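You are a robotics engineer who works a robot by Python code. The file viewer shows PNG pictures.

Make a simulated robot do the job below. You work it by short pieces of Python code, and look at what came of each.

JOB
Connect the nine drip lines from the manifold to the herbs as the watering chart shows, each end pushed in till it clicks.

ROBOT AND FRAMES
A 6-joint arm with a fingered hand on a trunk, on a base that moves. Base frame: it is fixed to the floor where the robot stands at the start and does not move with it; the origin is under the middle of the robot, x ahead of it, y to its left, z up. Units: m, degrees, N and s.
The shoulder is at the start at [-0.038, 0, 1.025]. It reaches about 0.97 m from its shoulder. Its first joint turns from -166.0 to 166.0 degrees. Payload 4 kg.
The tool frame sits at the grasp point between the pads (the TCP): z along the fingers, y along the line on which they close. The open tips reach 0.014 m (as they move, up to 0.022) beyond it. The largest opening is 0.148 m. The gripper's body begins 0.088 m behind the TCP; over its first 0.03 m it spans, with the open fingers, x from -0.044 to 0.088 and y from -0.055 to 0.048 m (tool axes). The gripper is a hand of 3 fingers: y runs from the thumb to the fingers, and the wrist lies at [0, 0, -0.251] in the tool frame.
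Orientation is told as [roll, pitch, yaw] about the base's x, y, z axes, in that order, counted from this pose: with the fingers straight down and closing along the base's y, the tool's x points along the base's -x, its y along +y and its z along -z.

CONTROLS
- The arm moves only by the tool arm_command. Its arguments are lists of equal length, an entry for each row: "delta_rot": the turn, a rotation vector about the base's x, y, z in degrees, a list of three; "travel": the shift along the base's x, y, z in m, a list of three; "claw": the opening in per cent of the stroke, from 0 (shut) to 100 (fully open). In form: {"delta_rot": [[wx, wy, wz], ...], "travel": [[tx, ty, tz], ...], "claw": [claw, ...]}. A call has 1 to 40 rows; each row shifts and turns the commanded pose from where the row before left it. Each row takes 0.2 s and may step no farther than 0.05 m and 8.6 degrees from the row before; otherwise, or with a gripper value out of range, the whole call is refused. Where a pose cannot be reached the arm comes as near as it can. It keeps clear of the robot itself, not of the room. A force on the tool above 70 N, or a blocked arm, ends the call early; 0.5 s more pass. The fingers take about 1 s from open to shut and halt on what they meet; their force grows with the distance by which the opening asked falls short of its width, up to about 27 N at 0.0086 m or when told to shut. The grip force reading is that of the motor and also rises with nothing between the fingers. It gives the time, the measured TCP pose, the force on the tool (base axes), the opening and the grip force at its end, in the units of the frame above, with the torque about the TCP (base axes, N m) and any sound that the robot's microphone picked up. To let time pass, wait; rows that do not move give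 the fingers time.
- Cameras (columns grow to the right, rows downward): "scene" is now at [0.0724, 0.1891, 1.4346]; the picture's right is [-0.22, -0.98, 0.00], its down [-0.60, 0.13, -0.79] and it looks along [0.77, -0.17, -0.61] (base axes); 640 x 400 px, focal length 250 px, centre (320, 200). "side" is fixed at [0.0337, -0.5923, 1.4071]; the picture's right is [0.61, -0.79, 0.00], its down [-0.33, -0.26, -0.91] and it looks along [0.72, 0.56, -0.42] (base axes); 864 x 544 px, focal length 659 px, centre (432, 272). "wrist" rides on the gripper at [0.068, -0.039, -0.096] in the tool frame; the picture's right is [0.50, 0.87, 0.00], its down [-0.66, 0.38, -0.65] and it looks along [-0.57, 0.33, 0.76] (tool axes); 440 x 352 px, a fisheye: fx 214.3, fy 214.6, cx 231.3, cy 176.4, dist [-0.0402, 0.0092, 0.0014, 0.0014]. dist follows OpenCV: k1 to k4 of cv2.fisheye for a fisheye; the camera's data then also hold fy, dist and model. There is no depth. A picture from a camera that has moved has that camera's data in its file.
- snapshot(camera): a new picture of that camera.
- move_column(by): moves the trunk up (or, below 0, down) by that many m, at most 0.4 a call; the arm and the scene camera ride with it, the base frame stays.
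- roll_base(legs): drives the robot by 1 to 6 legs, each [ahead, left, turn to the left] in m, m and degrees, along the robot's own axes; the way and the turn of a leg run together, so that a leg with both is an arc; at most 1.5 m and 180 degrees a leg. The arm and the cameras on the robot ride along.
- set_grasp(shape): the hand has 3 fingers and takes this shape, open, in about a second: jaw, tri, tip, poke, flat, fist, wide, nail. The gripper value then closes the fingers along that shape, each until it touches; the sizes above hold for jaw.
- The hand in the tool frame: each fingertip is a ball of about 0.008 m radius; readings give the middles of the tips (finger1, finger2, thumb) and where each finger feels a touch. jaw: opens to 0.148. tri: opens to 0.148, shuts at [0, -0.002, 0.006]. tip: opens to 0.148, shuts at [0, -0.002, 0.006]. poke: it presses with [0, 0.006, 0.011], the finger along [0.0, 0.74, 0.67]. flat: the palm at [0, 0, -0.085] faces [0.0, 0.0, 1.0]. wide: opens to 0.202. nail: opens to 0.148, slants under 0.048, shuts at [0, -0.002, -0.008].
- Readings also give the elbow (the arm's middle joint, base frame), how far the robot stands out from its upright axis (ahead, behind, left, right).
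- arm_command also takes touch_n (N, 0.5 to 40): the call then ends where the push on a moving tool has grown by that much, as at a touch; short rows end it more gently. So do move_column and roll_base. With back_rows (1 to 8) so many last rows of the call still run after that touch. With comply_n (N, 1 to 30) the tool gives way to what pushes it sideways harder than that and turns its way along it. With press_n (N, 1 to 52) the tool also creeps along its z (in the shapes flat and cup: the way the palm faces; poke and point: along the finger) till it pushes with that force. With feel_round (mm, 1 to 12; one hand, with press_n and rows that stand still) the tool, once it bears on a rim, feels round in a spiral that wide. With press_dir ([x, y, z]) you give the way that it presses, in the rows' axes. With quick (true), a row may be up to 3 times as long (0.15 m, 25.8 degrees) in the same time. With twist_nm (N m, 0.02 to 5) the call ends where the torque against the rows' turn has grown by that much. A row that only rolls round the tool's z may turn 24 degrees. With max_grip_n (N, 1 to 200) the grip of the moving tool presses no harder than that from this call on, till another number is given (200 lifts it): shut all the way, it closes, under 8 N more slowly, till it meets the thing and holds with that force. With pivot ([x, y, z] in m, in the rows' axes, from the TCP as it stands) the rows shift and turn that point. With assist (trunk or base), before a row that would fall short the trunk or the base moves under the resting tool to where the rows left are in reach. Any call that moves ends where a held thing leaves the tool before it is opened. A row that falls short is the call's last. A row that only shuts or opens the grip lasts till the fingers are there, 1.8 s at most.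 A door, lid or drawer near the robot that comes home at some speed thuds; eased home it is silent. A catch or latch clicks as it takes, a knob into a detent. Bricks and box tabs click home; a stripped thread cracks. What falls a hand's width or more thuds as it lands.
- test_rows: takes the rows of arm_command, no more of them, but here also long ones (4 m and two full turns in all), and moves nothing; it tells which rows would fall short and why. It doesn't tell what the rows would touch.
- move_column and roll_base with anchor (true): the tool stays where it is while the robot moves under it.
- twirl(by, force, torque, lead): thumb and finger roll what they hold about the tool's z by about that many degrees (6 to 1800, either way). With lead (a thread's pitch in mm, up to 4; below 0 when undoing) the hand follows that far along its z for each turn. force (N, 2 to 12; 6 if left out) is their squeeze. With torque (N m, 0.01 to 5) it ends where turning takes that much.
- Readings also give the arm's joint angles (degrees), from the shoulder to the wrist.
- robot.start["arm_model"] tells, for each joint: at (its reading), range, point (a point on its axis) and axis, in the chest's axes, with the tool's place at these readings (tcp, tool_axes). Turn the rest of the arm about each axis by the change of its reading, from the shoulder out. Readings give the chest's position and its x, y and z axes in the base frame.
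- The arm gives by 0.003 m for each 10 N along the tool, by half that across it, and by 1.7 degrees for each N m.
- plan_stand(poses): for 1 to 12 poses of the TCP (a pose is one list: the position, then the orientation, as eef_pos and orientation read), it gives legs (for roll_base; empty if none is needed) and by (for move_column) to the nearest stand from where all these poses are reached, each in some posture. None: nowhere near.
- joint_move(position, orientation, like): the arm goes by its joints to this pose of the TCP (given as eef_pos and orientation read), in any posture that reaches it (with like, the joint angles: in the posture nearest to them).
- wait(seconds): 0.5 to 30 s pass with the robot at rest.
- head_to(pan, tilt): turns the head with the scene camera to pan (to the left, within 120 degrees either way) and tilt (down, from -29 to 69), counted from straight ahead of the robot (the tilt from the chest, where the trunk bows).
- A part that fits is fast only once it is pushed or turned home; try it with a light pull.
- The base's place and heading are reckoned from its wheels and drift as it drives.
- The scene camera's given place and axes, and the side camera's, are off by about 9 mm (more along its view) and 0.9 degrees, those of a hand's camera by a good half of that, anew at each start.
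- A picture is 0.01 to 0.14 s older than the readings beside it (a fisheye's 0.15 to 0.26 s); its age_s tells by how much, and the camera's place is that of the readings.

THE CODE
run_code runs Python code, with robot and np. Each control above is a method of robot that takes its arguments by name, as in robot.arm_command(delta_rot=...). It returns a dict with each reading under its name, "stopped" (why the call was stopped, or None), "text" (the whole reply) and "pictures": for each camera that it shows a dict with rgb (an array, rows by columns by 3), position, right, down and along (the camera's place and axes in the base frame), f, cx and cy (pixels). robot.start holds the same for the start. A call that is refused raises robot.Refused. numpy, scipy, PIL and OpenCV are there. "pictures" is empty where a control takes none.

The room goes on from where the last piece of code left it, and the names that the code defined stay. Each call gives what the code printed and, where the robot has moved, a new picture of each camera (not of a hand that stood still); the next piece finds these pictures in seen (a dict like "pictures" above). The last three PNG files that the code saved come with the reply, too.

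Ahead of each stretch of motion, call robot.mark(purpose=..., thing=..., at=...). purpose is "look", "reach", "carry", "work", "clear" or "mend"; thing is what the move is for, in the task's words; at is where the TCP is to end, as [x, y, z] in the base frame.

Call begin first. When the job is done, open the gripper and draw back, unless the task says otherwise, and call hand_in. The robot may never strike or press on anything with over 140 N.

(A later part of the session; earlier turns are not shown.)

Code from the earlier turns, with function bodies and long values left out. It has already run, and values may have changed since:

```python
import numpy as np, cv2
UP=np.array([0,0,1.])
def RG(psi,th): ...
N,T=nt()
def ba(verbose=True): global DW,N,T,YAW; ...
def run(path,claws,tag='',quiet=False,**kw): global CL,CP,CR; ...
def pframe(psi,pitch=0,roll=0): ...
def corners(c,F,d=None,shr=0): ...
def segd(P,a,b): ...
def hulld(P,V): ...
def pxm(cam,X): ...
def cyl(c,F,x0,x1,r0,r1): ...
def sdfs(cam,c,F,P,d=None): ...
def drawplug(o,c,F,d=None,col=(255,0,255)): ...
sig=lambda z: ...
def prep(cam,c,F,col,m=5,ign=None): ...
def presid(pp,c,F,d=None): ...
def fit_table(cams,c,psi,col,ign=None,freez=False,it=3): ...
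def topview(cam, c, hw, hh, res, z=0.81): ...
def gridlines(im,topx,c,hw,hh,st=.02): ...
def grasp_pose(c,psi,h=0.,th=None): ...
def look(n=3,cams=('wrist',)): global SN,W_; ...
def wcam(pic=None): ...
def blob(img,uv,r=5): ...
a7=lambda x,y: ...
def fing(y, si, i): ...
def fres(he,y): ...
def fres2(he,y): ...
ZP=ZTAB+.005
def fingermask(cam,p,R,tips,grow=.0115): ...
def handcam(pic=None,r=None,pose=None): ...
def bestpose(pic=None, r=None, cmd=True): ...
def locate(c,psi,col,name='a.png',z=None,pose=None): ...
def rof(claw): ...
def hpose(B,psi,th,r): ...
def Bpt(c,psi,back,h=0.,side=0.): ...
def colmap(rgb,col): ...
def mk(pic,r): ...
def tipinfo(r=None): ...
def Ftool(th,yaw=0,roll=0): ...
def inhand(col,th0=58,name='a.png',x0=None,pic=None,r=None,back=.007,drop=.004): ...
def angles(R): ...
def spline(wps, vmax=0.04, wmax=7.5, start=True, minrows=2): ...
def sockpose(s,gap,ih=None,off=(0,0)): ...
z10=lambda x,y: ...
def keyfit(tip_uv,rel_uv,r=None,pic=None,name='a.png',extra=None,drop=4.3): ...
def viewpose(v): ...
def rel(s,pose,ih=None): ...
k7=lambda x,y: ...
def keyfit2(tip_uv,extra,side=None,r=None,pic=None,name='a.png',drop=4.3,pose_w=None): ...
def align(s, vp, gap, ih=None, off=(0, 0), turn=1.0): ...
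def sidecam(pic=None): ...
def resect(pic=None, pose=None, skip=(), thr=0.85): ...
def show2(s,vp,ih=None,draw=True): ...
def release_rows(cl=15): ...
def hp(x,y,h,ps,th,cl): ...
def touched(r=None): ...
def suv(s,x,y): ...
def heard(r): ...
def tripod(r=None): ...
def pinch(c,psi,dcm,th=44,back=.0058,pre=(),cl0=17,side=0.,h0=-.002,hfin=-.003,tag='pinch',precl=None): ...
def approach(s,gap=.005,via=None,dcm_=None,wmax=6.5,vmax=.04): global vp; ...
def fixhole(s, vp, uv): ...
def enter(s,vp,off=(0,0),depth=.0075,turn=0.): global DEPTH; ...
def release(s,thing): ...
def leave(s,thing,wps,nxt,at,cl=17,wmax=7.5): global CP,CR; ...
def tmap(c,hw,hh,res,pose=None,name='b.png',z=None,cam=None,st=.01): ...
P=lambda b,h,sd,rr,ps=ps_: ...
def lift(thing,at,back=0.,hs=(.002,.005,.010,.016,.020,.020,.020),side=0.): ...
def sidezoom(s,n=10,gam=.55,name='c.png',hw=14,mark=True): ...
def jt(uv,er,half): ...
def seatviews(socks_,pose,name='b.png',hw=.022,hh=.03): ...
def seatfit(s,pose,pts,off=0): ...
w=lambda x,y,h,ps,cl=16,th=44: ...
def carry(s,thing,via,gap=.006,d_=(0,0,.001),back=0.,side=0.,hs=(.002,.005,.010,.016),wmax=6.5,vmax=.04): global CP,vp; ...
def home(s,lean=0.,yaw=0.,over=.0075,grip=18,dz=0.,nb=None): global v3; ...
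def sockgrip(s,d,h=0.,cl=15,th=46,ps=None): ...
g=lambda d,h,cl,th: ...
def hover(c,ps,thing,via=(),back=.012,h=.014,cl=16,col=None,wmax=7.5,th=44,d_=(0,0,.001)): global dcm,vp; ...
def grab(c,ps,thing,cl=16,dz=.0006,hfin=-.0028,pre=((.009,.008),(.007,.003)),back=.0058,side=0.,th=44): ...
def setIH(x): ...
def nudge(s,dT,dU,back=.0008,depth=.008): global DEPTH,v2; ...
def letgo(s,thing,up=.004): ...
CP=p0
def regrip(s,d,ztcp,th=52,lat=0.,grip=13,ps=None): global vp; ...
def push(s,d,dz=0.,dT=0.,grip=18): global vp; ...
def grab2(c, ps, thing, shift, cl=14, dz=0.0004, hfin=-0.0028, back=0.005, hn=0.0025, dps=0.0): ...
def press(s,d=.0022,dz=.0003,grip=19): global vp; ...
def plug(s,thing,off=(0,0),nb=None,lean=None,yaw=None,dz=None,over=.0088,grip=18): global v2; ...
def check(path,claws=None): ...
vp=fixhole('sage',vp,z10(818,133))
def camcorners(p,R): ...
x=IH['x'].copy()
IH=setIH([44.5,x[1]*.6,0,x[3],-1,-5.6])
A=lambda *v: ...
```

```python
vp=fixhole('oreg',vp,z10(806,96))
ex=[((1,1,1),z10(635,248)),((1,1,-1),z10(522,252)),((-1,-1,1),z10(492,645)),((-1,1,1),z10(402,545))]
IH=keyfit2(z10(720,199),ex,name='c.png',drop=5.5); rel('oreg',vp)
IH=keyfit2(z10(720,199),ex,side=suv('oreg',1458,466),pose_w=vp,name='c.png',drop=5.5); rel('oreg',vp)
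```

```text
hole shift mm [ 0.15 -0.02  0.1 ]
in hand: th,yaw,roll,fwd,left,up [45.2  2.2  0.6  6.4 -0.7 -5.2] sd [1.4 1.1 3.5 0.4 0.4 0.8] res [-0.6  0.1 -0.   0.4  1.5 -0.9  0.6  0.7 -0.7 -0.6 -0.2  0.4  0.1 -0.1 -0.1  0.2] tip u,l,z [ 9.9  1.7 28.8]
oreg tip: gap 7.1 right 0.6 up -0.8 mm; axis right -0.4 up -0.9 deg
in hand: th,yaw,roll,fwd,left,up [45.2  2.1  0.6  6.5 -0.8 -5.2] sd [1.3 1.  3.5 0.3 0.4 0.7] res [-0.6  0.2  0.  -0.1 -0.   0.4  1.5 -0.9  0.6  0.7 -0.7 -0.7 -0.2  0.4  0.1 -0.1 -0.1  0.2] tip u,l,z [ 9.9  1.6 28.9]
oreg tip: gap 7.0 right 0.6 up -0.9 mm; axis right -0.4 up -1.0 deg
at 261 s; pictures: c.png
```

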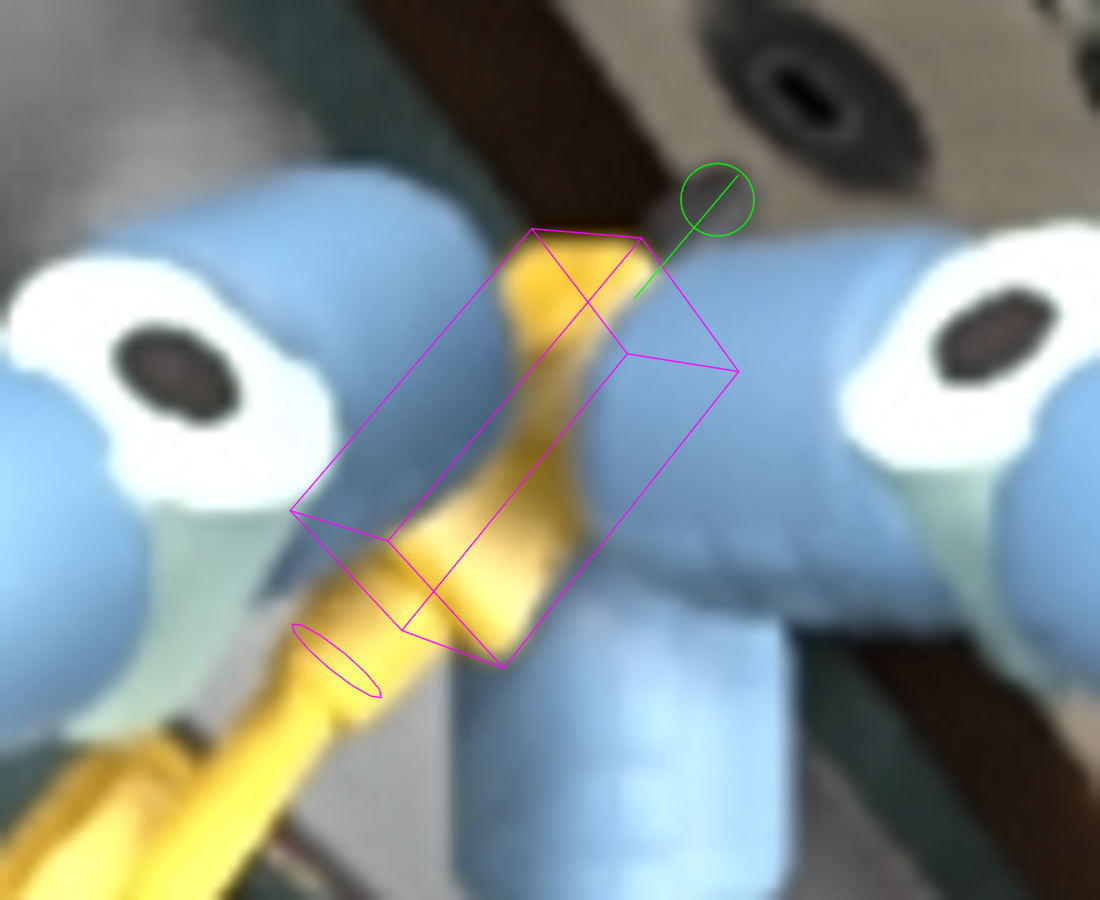

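```python
plug('oreg',"yellow drip line",off=(0,.0001))
```

```text
t 263.1 stop stopped in row 6: the force on the tool changed by as much as was asked; the commanded pose now lies on the row's line, as far along as the tool got p [0.8579, 0.0631, 0.9202] o [25.8, 37.4, -148.5] F [0.0, 0.0, 0.4] M [0.0, 0.03, 0.01] open 0.0161 gf 7.5
  tips [[0.0046, 0.0021, 0.0006], [-0.0099, 0.0056, 0.0036], [-0.0002, -0.0141, 0.0044]] q [-5.1, 30.0, 0.0, 112.3, 33.3, -16.8, 36.6]
   ['touch: [-, [-0.0072, 0.0021, 0.0047], [-0.0018, -0.009, 0.0051]]', "joints allow a turn about the tool's z of: [130.0, -210.0]", "stopped in row 6: the force on the tool changed by as much as was asked; the commanded pose now lies on the row's line, as far along as the tool got"]
  p-cmd mm [-2.9  1.2 -0.8] rot [0.26 0.13 0.2 ]
    top u,l,z mm [5.  0.5 0.6] height over table 123.0
    right u,l,z mm [-5.8 -9.8  3.6] height over table 113.2
    left u,l,z mm [-7.2 12.1  4.4] height over table 111.8
    touch right [-5.2 -5.4  4.7] height 112.9
    touch left [-6.1  6.9  5.1] height 112.0
rings ['pars'] corr [-0.02  0.   -0.03 -0.6  -0.44  0.4 ] rms 0.4
oreg tip: gap -4.9 right -1.4 up 0.5 mm; axis right -0.2 up -0.9 deg
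tips over axis 6.8 mm; lean 1.6 yaw -0.1 dz -1.0
t 264.7 stop None p [0.8671, 0.0619, 0.9217] o [27.5, 38.7, -147.3] F [-14.2, -0.1, 3.9] M [-0.01, -0.1, -0.02] open 0.0161 gf 18.1
  tips [[0.0, 0.0001, -0.0019], [-0.0113, 0.0063, 0.0034], [0.0001, -0.0146, 0.0039]] q [-5.0, 31.2, 0.0, 111.3, 30.8, -18.7, 38.7]
   ['touch: [[-0.0031, 0.0002, 0.0067], [-0.0082, 0.0002, 0.0045], [-0.0018, -0.0094, 0.0042]]', "joints allow a turn about the tool's z of: [130.0, -210.0]", 'heard: snap']
  p-cmd mm [-5.5  0.1  2.9] rot [-0.3  -0.21  0.28]
    top u,l,z mm [ 0.  -0.1 -1.9] height over table 122.8
    right u,l,z mm [ -6.6 -11.1   3.4] height over table 114.3
    left u,l,z mm [-7.2 12.7  3.9] height over table 113.5
    touch top [-2.6 -1.7  6.7] height 114.9
    touch right [-7.  -4.3  4.5] height 113.2
    touch left [-6.3  7.2  4.2] height 114.0
HEARD snap
rings [] corr [0. 0. 0. 0. 0. 0.] rms 0.0
oreg tip: gap -15.1 right -2.0 up 1.7 mm; axis right -0.4 up 0.9 deg
at 265 s; pictures: scene, wrist, side, a.png, b.png
```

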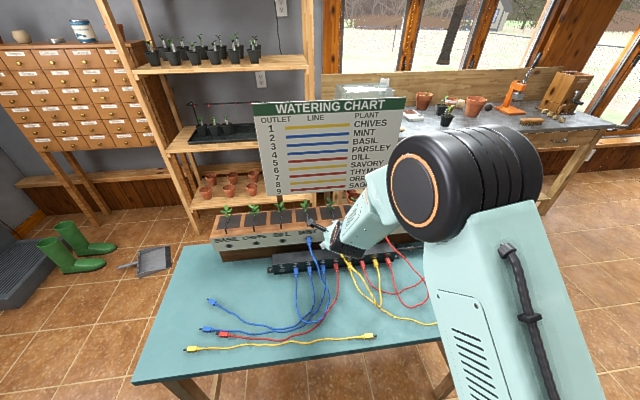

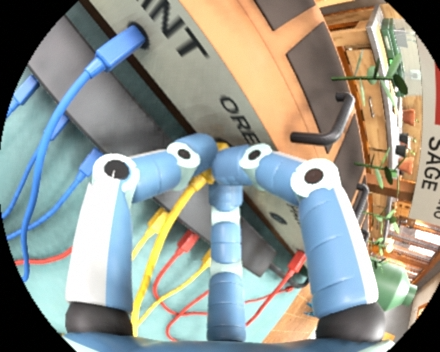

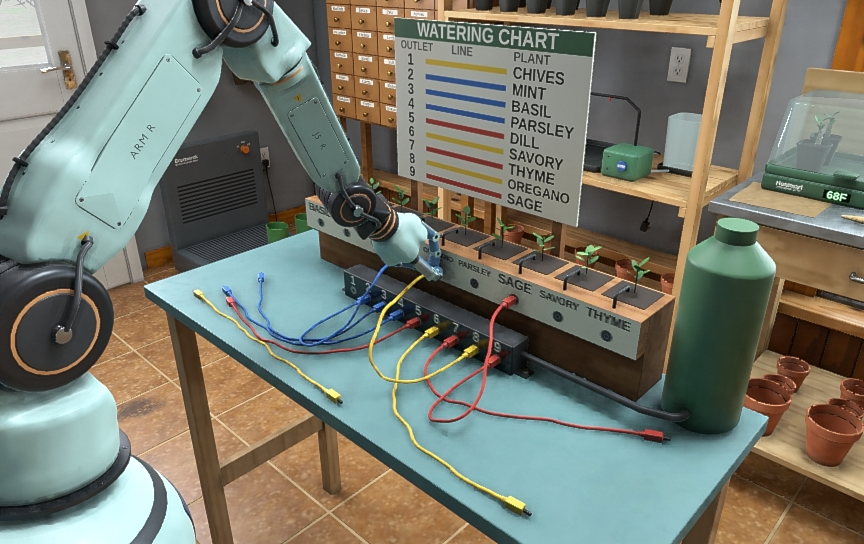

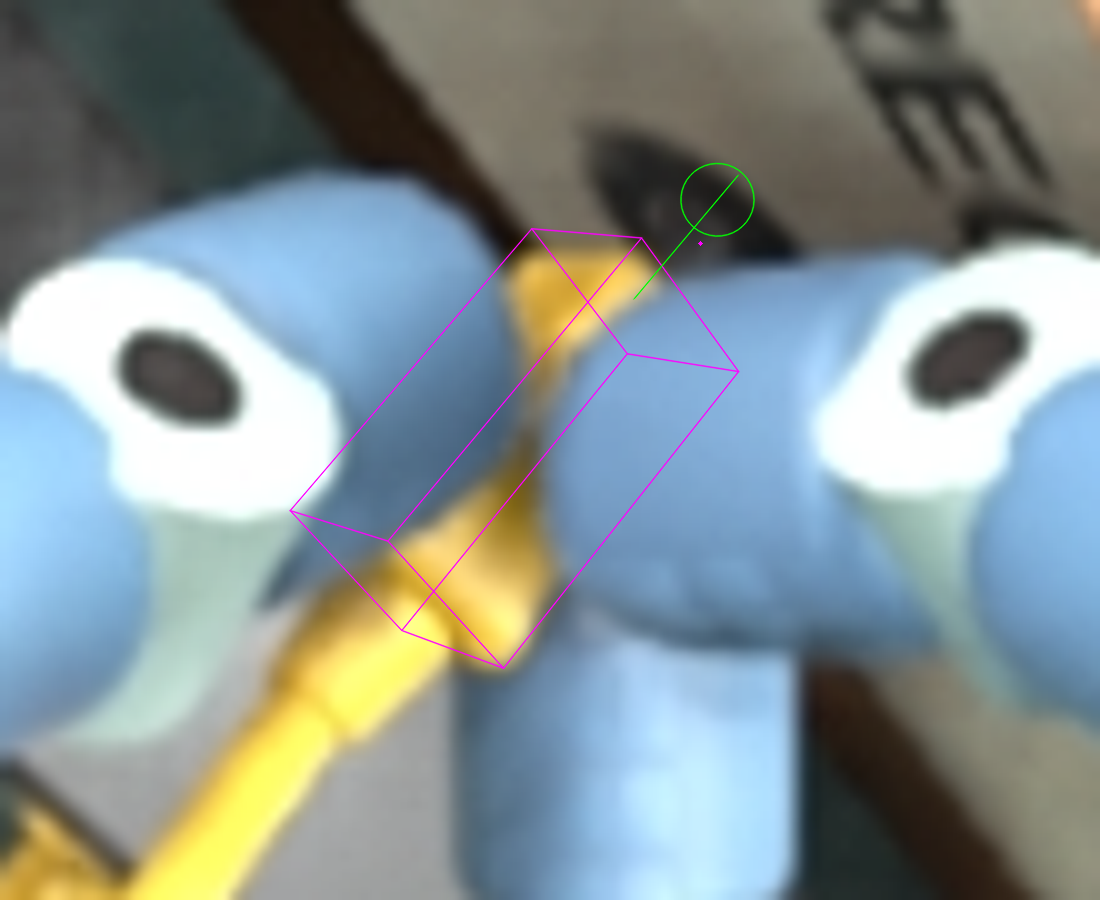

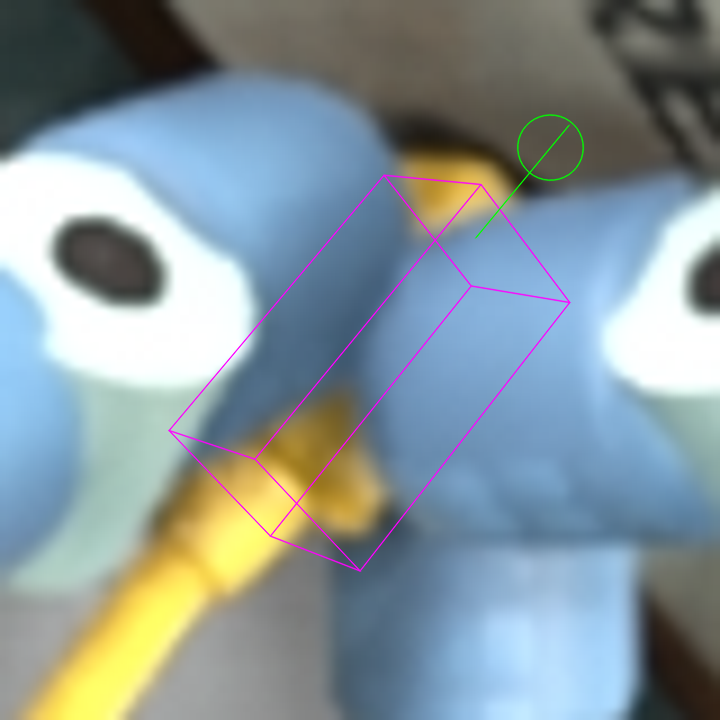

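```python
def boxclear(p,R):
    K=camcorners(p,R); return float(np.min((DW['thyme']-K)@N)), float(np.min(np.hypot(K[:,0]-.897,K[:,1]+.416)-.048))
dcm=np.array([.0017,-.0003,.0008])
ps_h=-45
dn=[hp(.790,-.345,h,ps_h,44,16) for h in (.016,.006,.001,-.0015)]
print(boxclear(*dn[-1]), boxclear(*dn[0]))
drag=[hp(.790-d,-.345+d*.05,-.0015,ps_h-k,44,16) for d,k in ((.008,0),(.020,1),(.034,2),(.048,3),(.060,4),(.066,4))]
hvR=hpose(Bpt(np.array([.768,-.372,ZP]),-52,.012,.016),-52,44,rof(16))
up=[hp(.728,-.343,.003,-49,44,16),hp(.736,-.348,.014,-50,44,16),((hp(.736,-.348,.017,-51,44,16)[0]+hvR[0])/2+UP*.002,RG(-51,44)),(hvR[0]+dcm,hvR[1])]
letgo('oreg',"yellow drip line")
robot.mark(purpose="reach",thing="red drip line",at=[float(v) for v in dn[-1][0]])
path=spline([(CP-N*.045+UP*.012,-8,46),(A(.765,-.11,.95),-20,48),(A(.772,-.285,.885),-39,45),(dn[0][0],ps_h,44)])+dn[1:]
check(path+drag+up)
print('box clearance',np.round(np.min([boxclear(*q) for q in path[6:]],axis=0),3))
r=run(path,[16]*len(path),'reach',quiet=True); print(r['stopped'],r['ft_force'])
robot.mark(purpose="work",thing="red drip line",at=[float(v) for v in drag[-1][0]])
r=run(drag,[16]*len(drag),'hook',quiet=True); print(r['stopped'],r['ft_force'])
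robot.mark(purpose="reach",thing="red drip line",at=[float(v) for v in up[-1][0]])
r=run(up+[up[-1]]*2,[16]*(len(up)+2),'reach'); look(3,('wrist','side')); vp=resect(pose=bestpose()); tmap((.768,-.372),.07,.06,.00015)
```

```text
(0.008697630480466009, 0.09192590596751722) (0.008697630480466009, 0.09192590596751722)
released None [-0.3, -0.1, 0.2] False
29 rows: every row is in reach
  qmin [ -7.  19.   0.  97.   8. -26.  38.] qmax [ 32.  49.   0. 130.  39. -16.  59.] max step [5. 4. 0. 5. 6. 3. 6.]
box clearance [0.009 0.092]
None [-1.4, 0.0, 1.8]
None [0.3, 0.9, 0.7]
t 273.0 stop None p [0.7653, -0.3628, 0.8378] o [25.9, 36.9, 166.7] F [0.5, 0.0, 0.4] M [0.0, -0.04, -0.01] open 0.0254 gf 0.0
  tips [[0.0174, 0.009, 0.0043], [-0.0169, 0.0105, 0.006], [0.0004, -0.0195, 0.0059]] q [31.3, 45.6, 0.0, 100.1, 39.9, -18.1, 40.1]
   ['mean force: [0.24, -0.34, -0.39]', "joints allow a turn about the tool's z of: [130.0, -210.0]"]
  p-cmd mm [ 1.2  2.4 -0.1] rot [-0.08  0.1  -0.13]
rings [] corr [0. 0. 0. 0. 0. 0.] rms 0.0
at 273 s; pictures: scene, wrist, side, b.png
```

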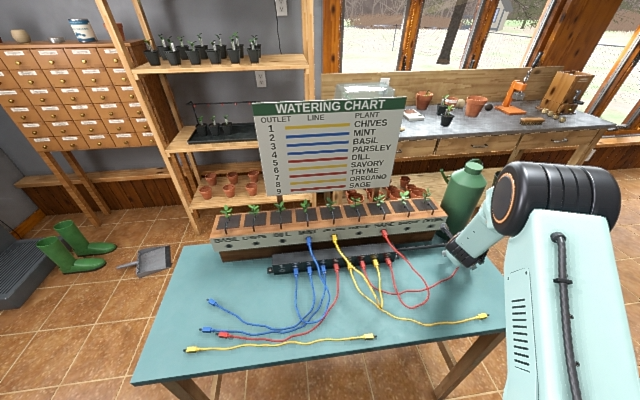

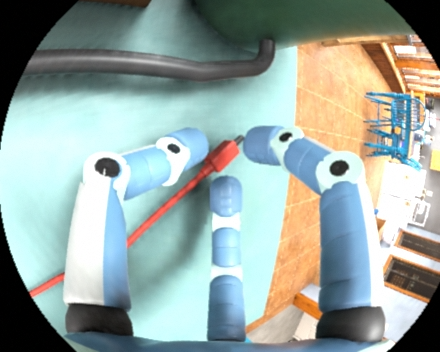

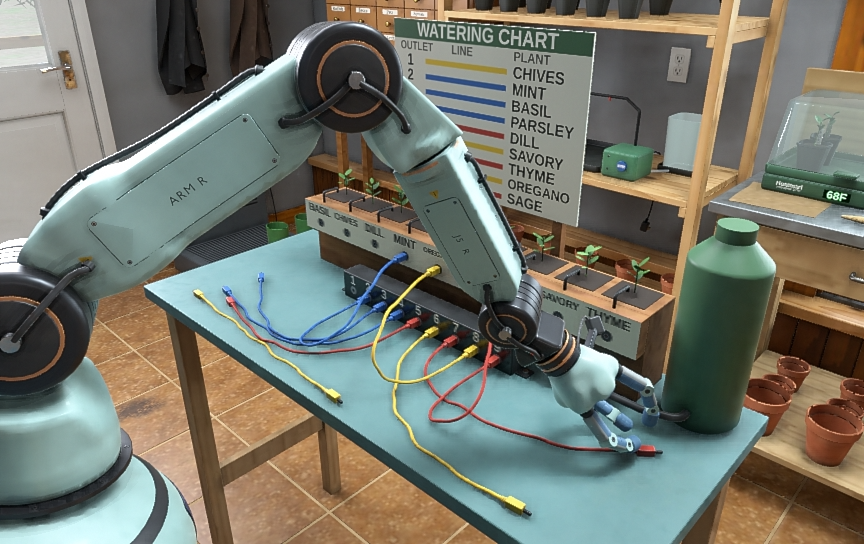

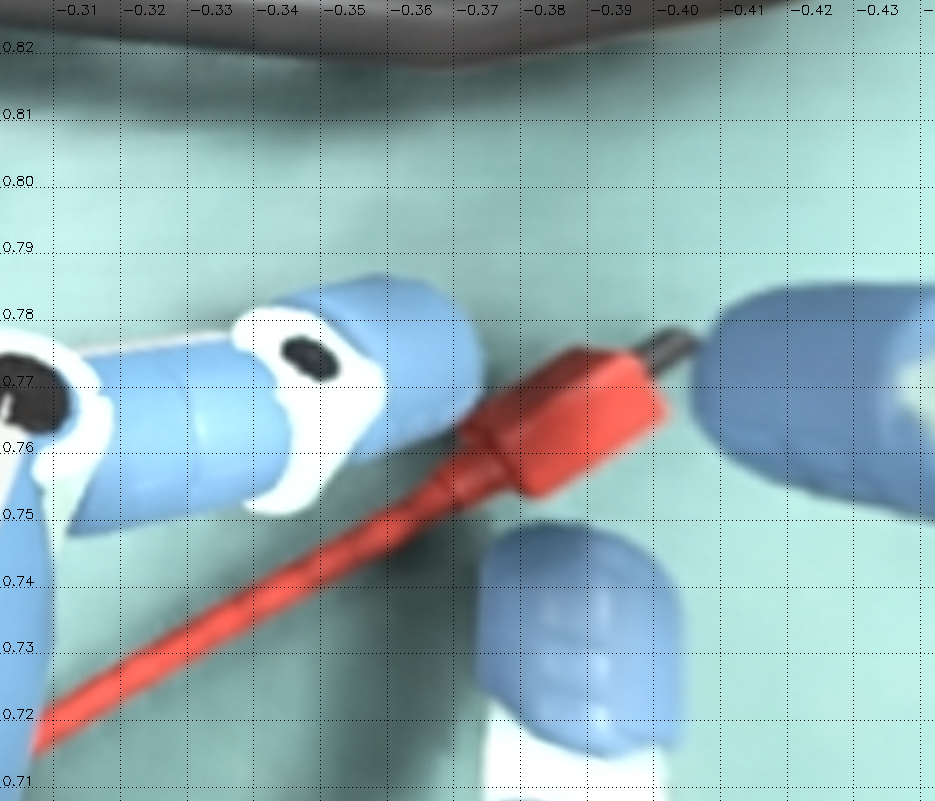

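```python
c,ps,dcm=locate((.765,-.386),-56,'R',pose=vp)
print(boxclear(*hpose(Bpt(c,ps,.0056,-.003),ps,44,.0162)))
print(fit_table([sidecam(SN['side'])],c,ps,'R'))
```

```text
plug [ 0.7654 -0.3848  0.8053] -56.5 err 0.049 cmd-pose mm [-0.6 -1.3  0.1]
(0.019376171868803003, 0.07225792535339808)
(array([ 0.7646, -0.3855,  0.8053]), np.float64(-60.871648993407696), 0.18880012395228057)
at 273 s; pictures: a.png
```

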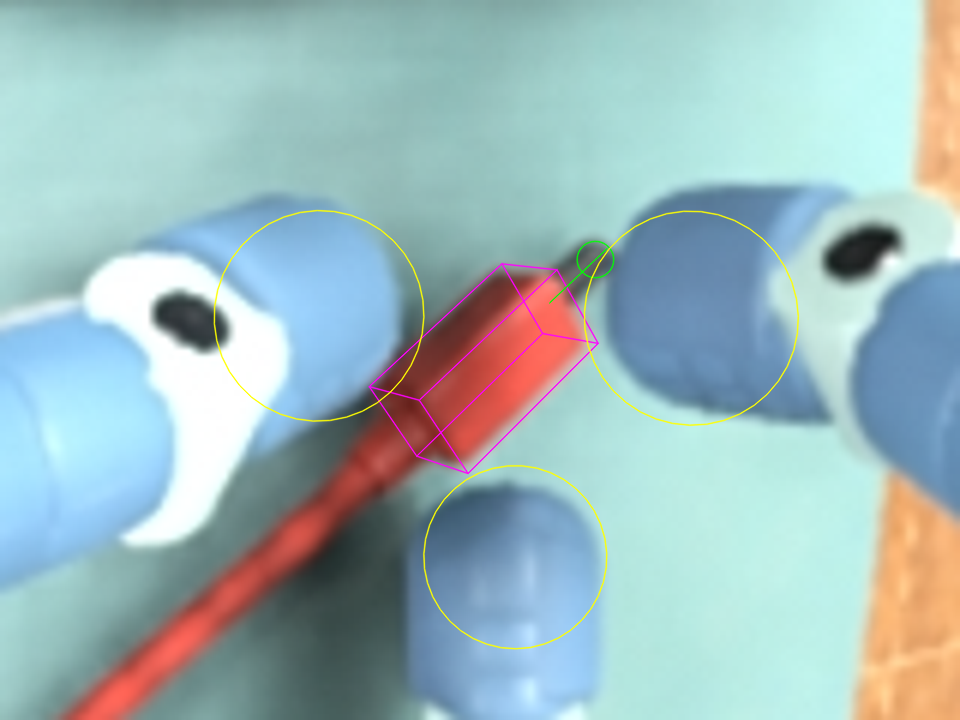

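```python
grab(c,ps-.5,"red drip line",dz=.0005,back=.0056,pre=((.012,.011),(.009,.007),(.007,.003)))
```

```text
t 276.0 stop None p [0.7629, -0.3835, 0.8189] o [25.9, 36.9, 161.9] F [-0.8, -0.9, 1.7] M [0.01, 0.0, 0.0] open 0.0156 gf 7.9
  tips [[0.0054, 0.0008, 0.0009], [-0.0086, 0.008, 0.0039], [0.0006, -0.0138, 0.0058]] q [31.6, 49.3, 0.0, 96.3, 49.1, -19.2, 34.6]
   ['mean force: [-0.32, 0.05, 1.39]', 'touch: [[-0.0011, 0.0056, 0.0089], [-0.0075, 0.0033, 0.0041], [-0.0025, -0.0094, 0.0048]]', "joints allow a turn about the tool's z of: [140.0, -200.0]"]
  p-cmd mm [ 0.3 -0.8  1.2] rot [-0.07  0.11  0.07]
    top u,l,z mm [5.1 2.  0.9] height over table 21.5
    right u,l,z mm [ -3.4 -11.2   3.9] height over table 13.4
    left u,l,z mm [-6.4 12.3  5.8] height over table 10.0
    touch top [ 1.8 -5.4  8.9] height 13.5
    touch right [-4.8 -6.6  4.1] height 12.3
    touch left [-6.9  6.9  4.8] height 10.4
gf 10.2 F [-0.6, 0.0, 0.6] open 0.0146
    top u,l,z mm [ 3.4 -0.5  1.4] height over table 20.2
    right u,l,z mm [ -5.1 -10.9   3.5] height over table 12.8
    left u,l,z mm [-6.1 11.5  4.7] height over table 11.3
    touch top [ 0.6 -4.5  7.4] height 14.0
    touch right [-4.8 -5.2  3.7] height 12.9
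    touch left [-6.6  6.5  5.2] height 10.5
True
at 277 s; pictures: scene, wrist, side, a.png
```

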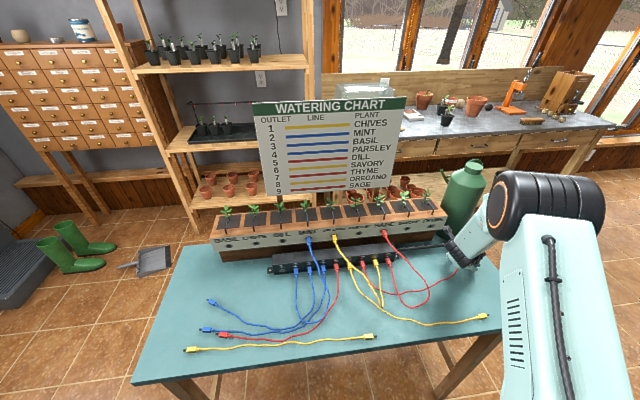

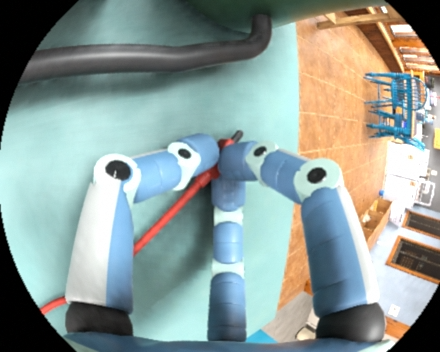

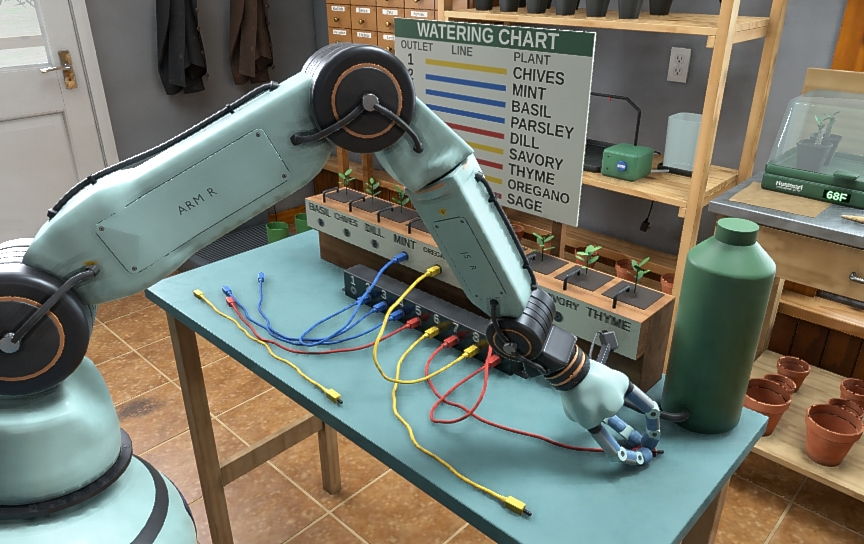

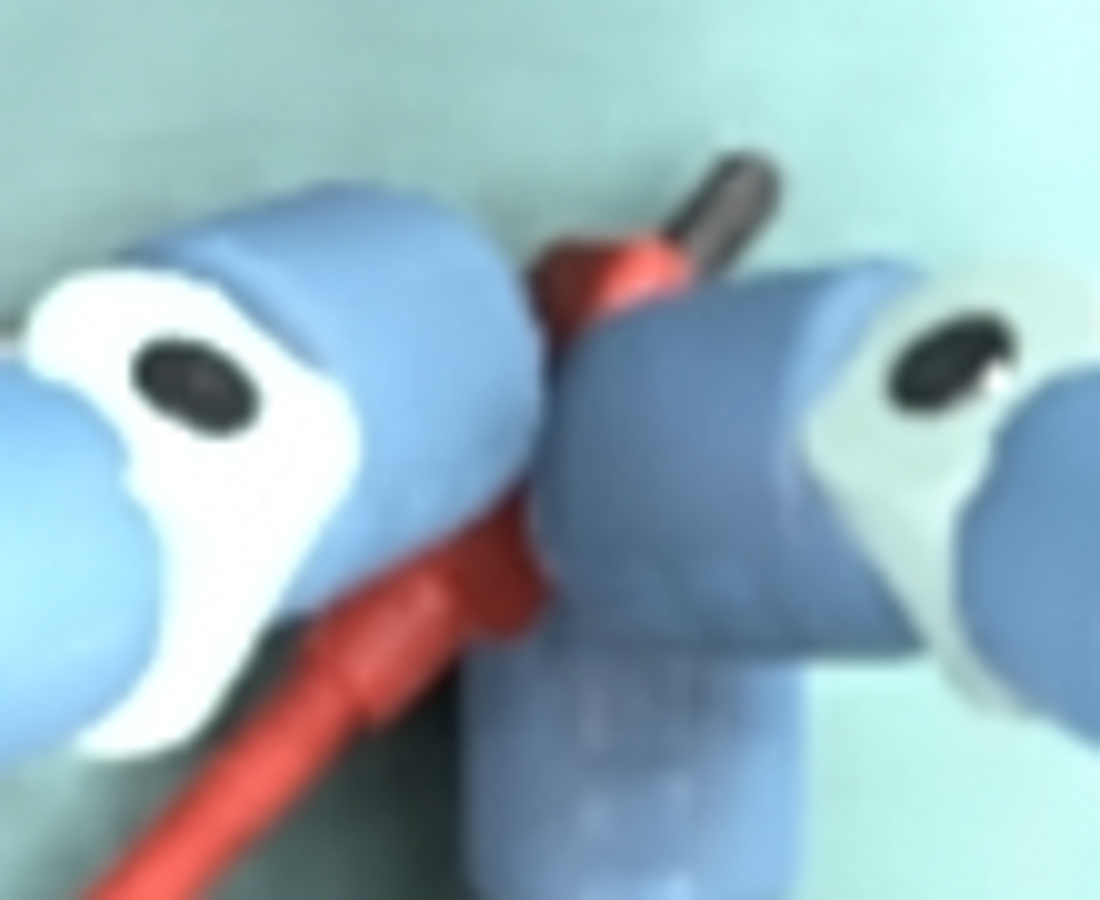

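```python
IH=keyfit2(z10(745,185),[((1,1,1),z10(662,248)),((1,1,-1),z10(555,250)),((-1,-1,1),z10(515,625)),((-1,1,1),z10(425,545))],name='c.png',drop=5.5)
x=IH['x'].copy(); IH=setIH([44.5,x[1]*.6,0,x[3],-1,-5.6])
carry('thyme',"red drip line",lambda pg,ps,th:[(A(.757,-.345,.875),-40,45),(pg-N*.04+UP*.002-T*.0,ps-8,th)],back=.003,d_=(0,-.0005,.0005))
```

```text
in hand: th,yaw,roll,fwd,left,up [43.3  3.6  1.2  6.8 -0.7 -6.2] sd [1.4 1.1 3.5 0.4 0.4 0.8] res [-0.3  0.5 -0.2 -0.3  0.8 -1.9  0.8  1.9 -0.5 -1.  -0.3  0.7  0.2 -0.  -0.  -0.4] tip u,l,z [11.8  1.6 29. ]
15 rows: every row is in reach
  qmin [ 32.  31.   0.  96. -72. -24.  32.] qmax [ 36.  49.   0. 113.  52. -18. 114.] max step [ 1.  3.  0.  4. 16.  2. 11.]
t 280.1 stop None p [0.8119, -0.2733, 0.9198] o [26.3, 37.0, -148.6] F [-0.4, -0.2, 0.2] M [-0.02, 0.03, -0.01] open 0.0141 gf 10.7
  tips [[0.0022, 0.0009, -0.0011], [-0.0107, 0.0063, 0.0052], [-0.0004, -0.0147, 0.005]] q [35.3, 35.7, 0.0, 102.9, -71.4, -23.1, 113.1]
   ['mean force: [-0.11, 0.07, 0.15]', 'touch: [-, [-0.0084, 0.0021, 0.0048], [-0.0022, -0.0089, 0.0055]]', "joints allow a turn about the tool's z of: [60.0, -280.0]"]
  p-cmd mm [-1.3  0.4  0. ] rot [-0.29  0.26 -0.15]
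    top u,l,z mm [ 2.4  0.3 -1.1] height over table 121.9
    right u,l,z mm [ -6.1 -10.8   5.2] height over table 111.6
    left u,l,z mm [-7.7 12.5  5. ] height over table 110.5
    touch right [-6.2 -6.   4.8] height 111.8
    touch left [-6.4  6.6  5.5] height 111.1
rings ['thyme'] corr [ 0.01  0.03  0.02 -0.6   1.01 -1.16] rms 0.75
thyme tip: gap 8.4 right -0.1 up 0.1 mm; axis right 0.1 up -0.2 deg
wrist origin (185, 95) x10; side origin (np.int64(575), np.int64(315)) x20 from column 900
at 280 s; pictures: scene, wrist, side, b.png, a.png, c.png
```

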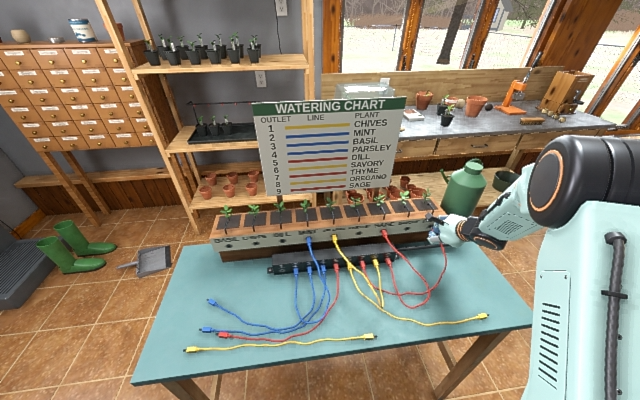

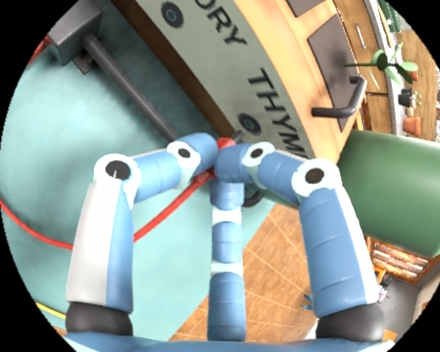

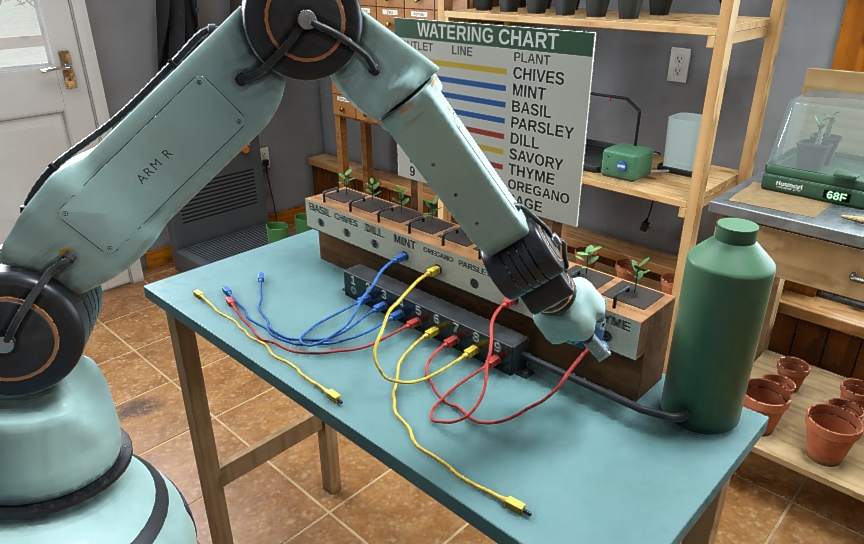

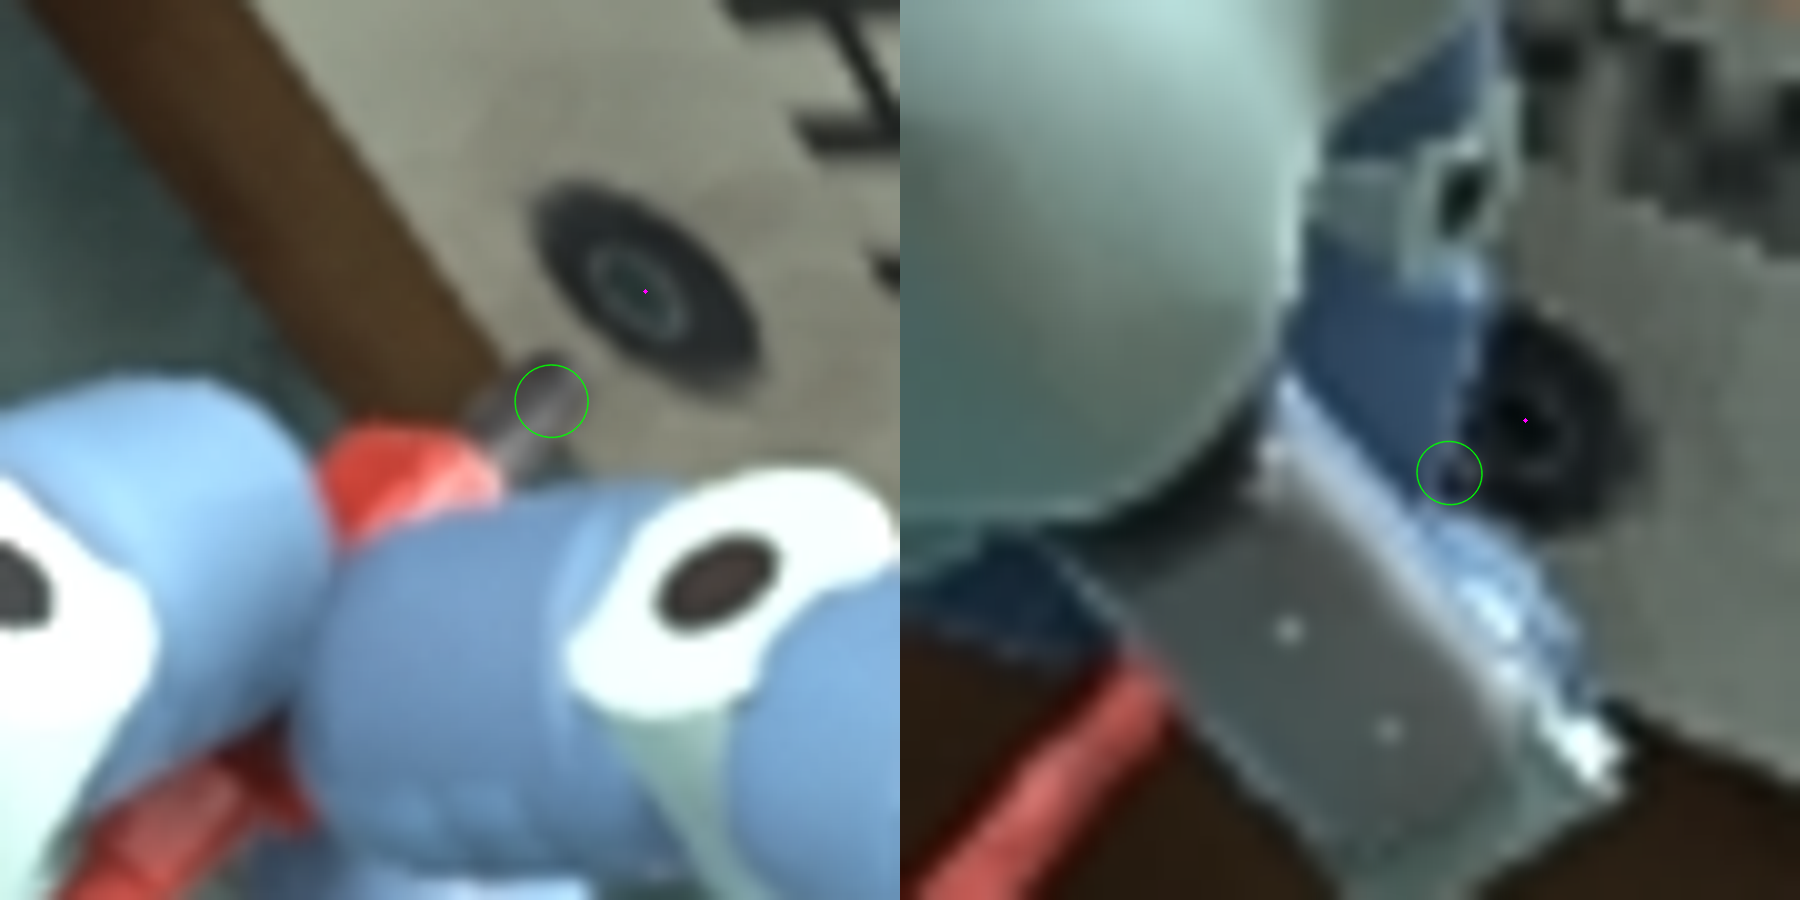

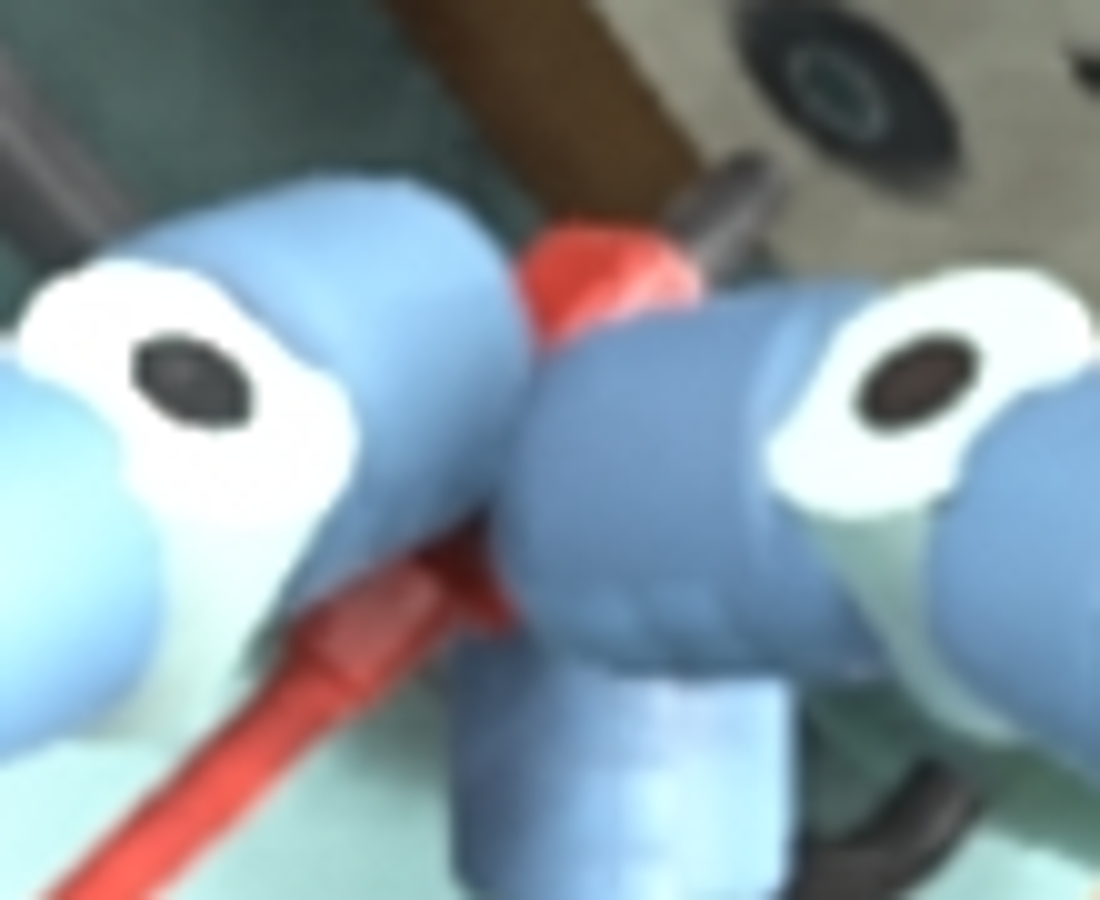

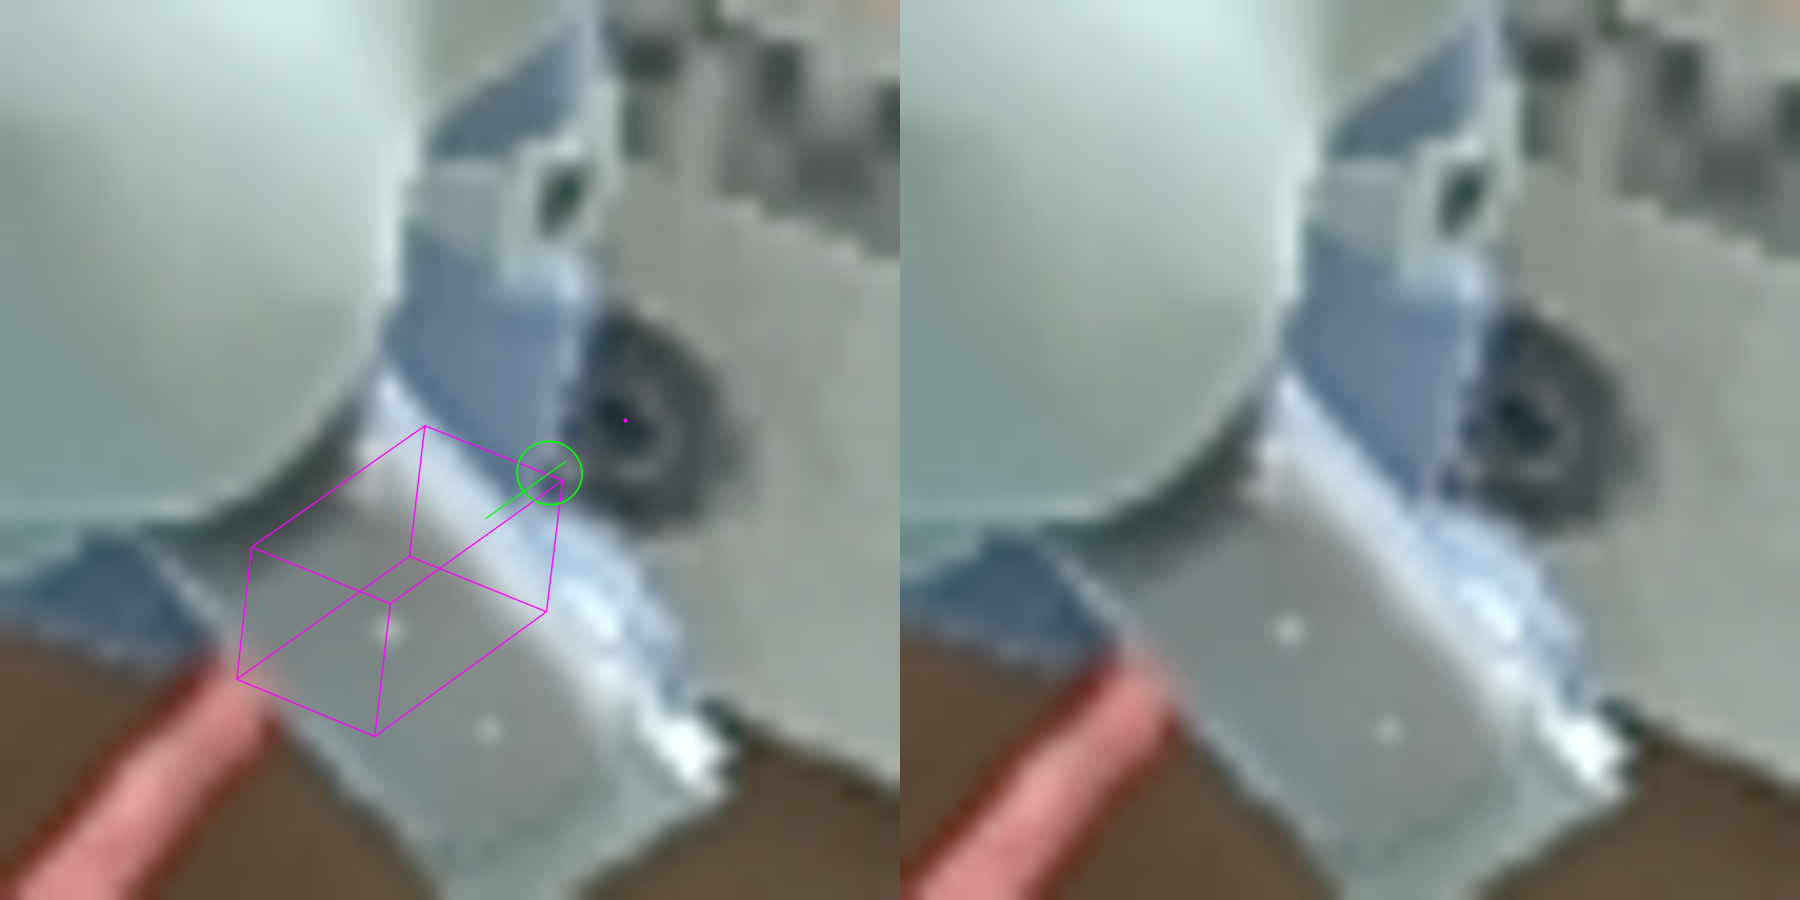

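```python
vp=fixhole('thyme',vp,z10(837,91))
ex=[((1,1,1),z10(662,240)),((1,1,-1),z10(553,234)),((-1,-1,1),z10(507,622)),((-1,1,1),z10(425,545))]
IH=keyfit2(z10(752,187),ex,name='c.png',drop=5.5); rel('thyme',vp)
IH=keyfit2(z10(752,187),ex,side=suv('thyme',1452,470),pose_w=vp,name='c.png',drop=5.5); rel('thyme',vp)
```

```text
hole shift mm [ 0.26 -0.31  0.37]
in hand: th,yaw,roll,fwd,left,up [41.9  2.5  3.1  7.  -0.9 -4.7] sd [1.5 1.1 3.5 0.4 0.4 0.8] res [-0.6 -0.   0.2  0.5  1.3 -0.9  0.6  1.8 -1.  -1.6 -0.4  0.5  0.4 -0.  -0.4  0.6] tip u,l,z [12.2  1.5 28.6]
thyme tip: gap 7.9 right -0.9 up 1.1 mm; axis right -0.2 up 2.4 deg
in hand: th,yaw,roll,fwd,left,up [42.5  2.   2.6  7.3 -1.  -5. ] sd [1.3 1.  3.5 0.3 0.4 0.7] res [-0.9  0.3 -0.2 -0.6  0.2  0.4  1.4 -0.8  0.7  1.5 -0.9 -2.  -0.4  0.4  0.3  0.  -0.7  0.3] tip u,l,z [12.   1.1 29.3]
thyme tip: gap 7.7 right -0.5 up 0.4 mm; axis right 0.2 up 1.8 deg
at 280 s; pictures: c.png
```

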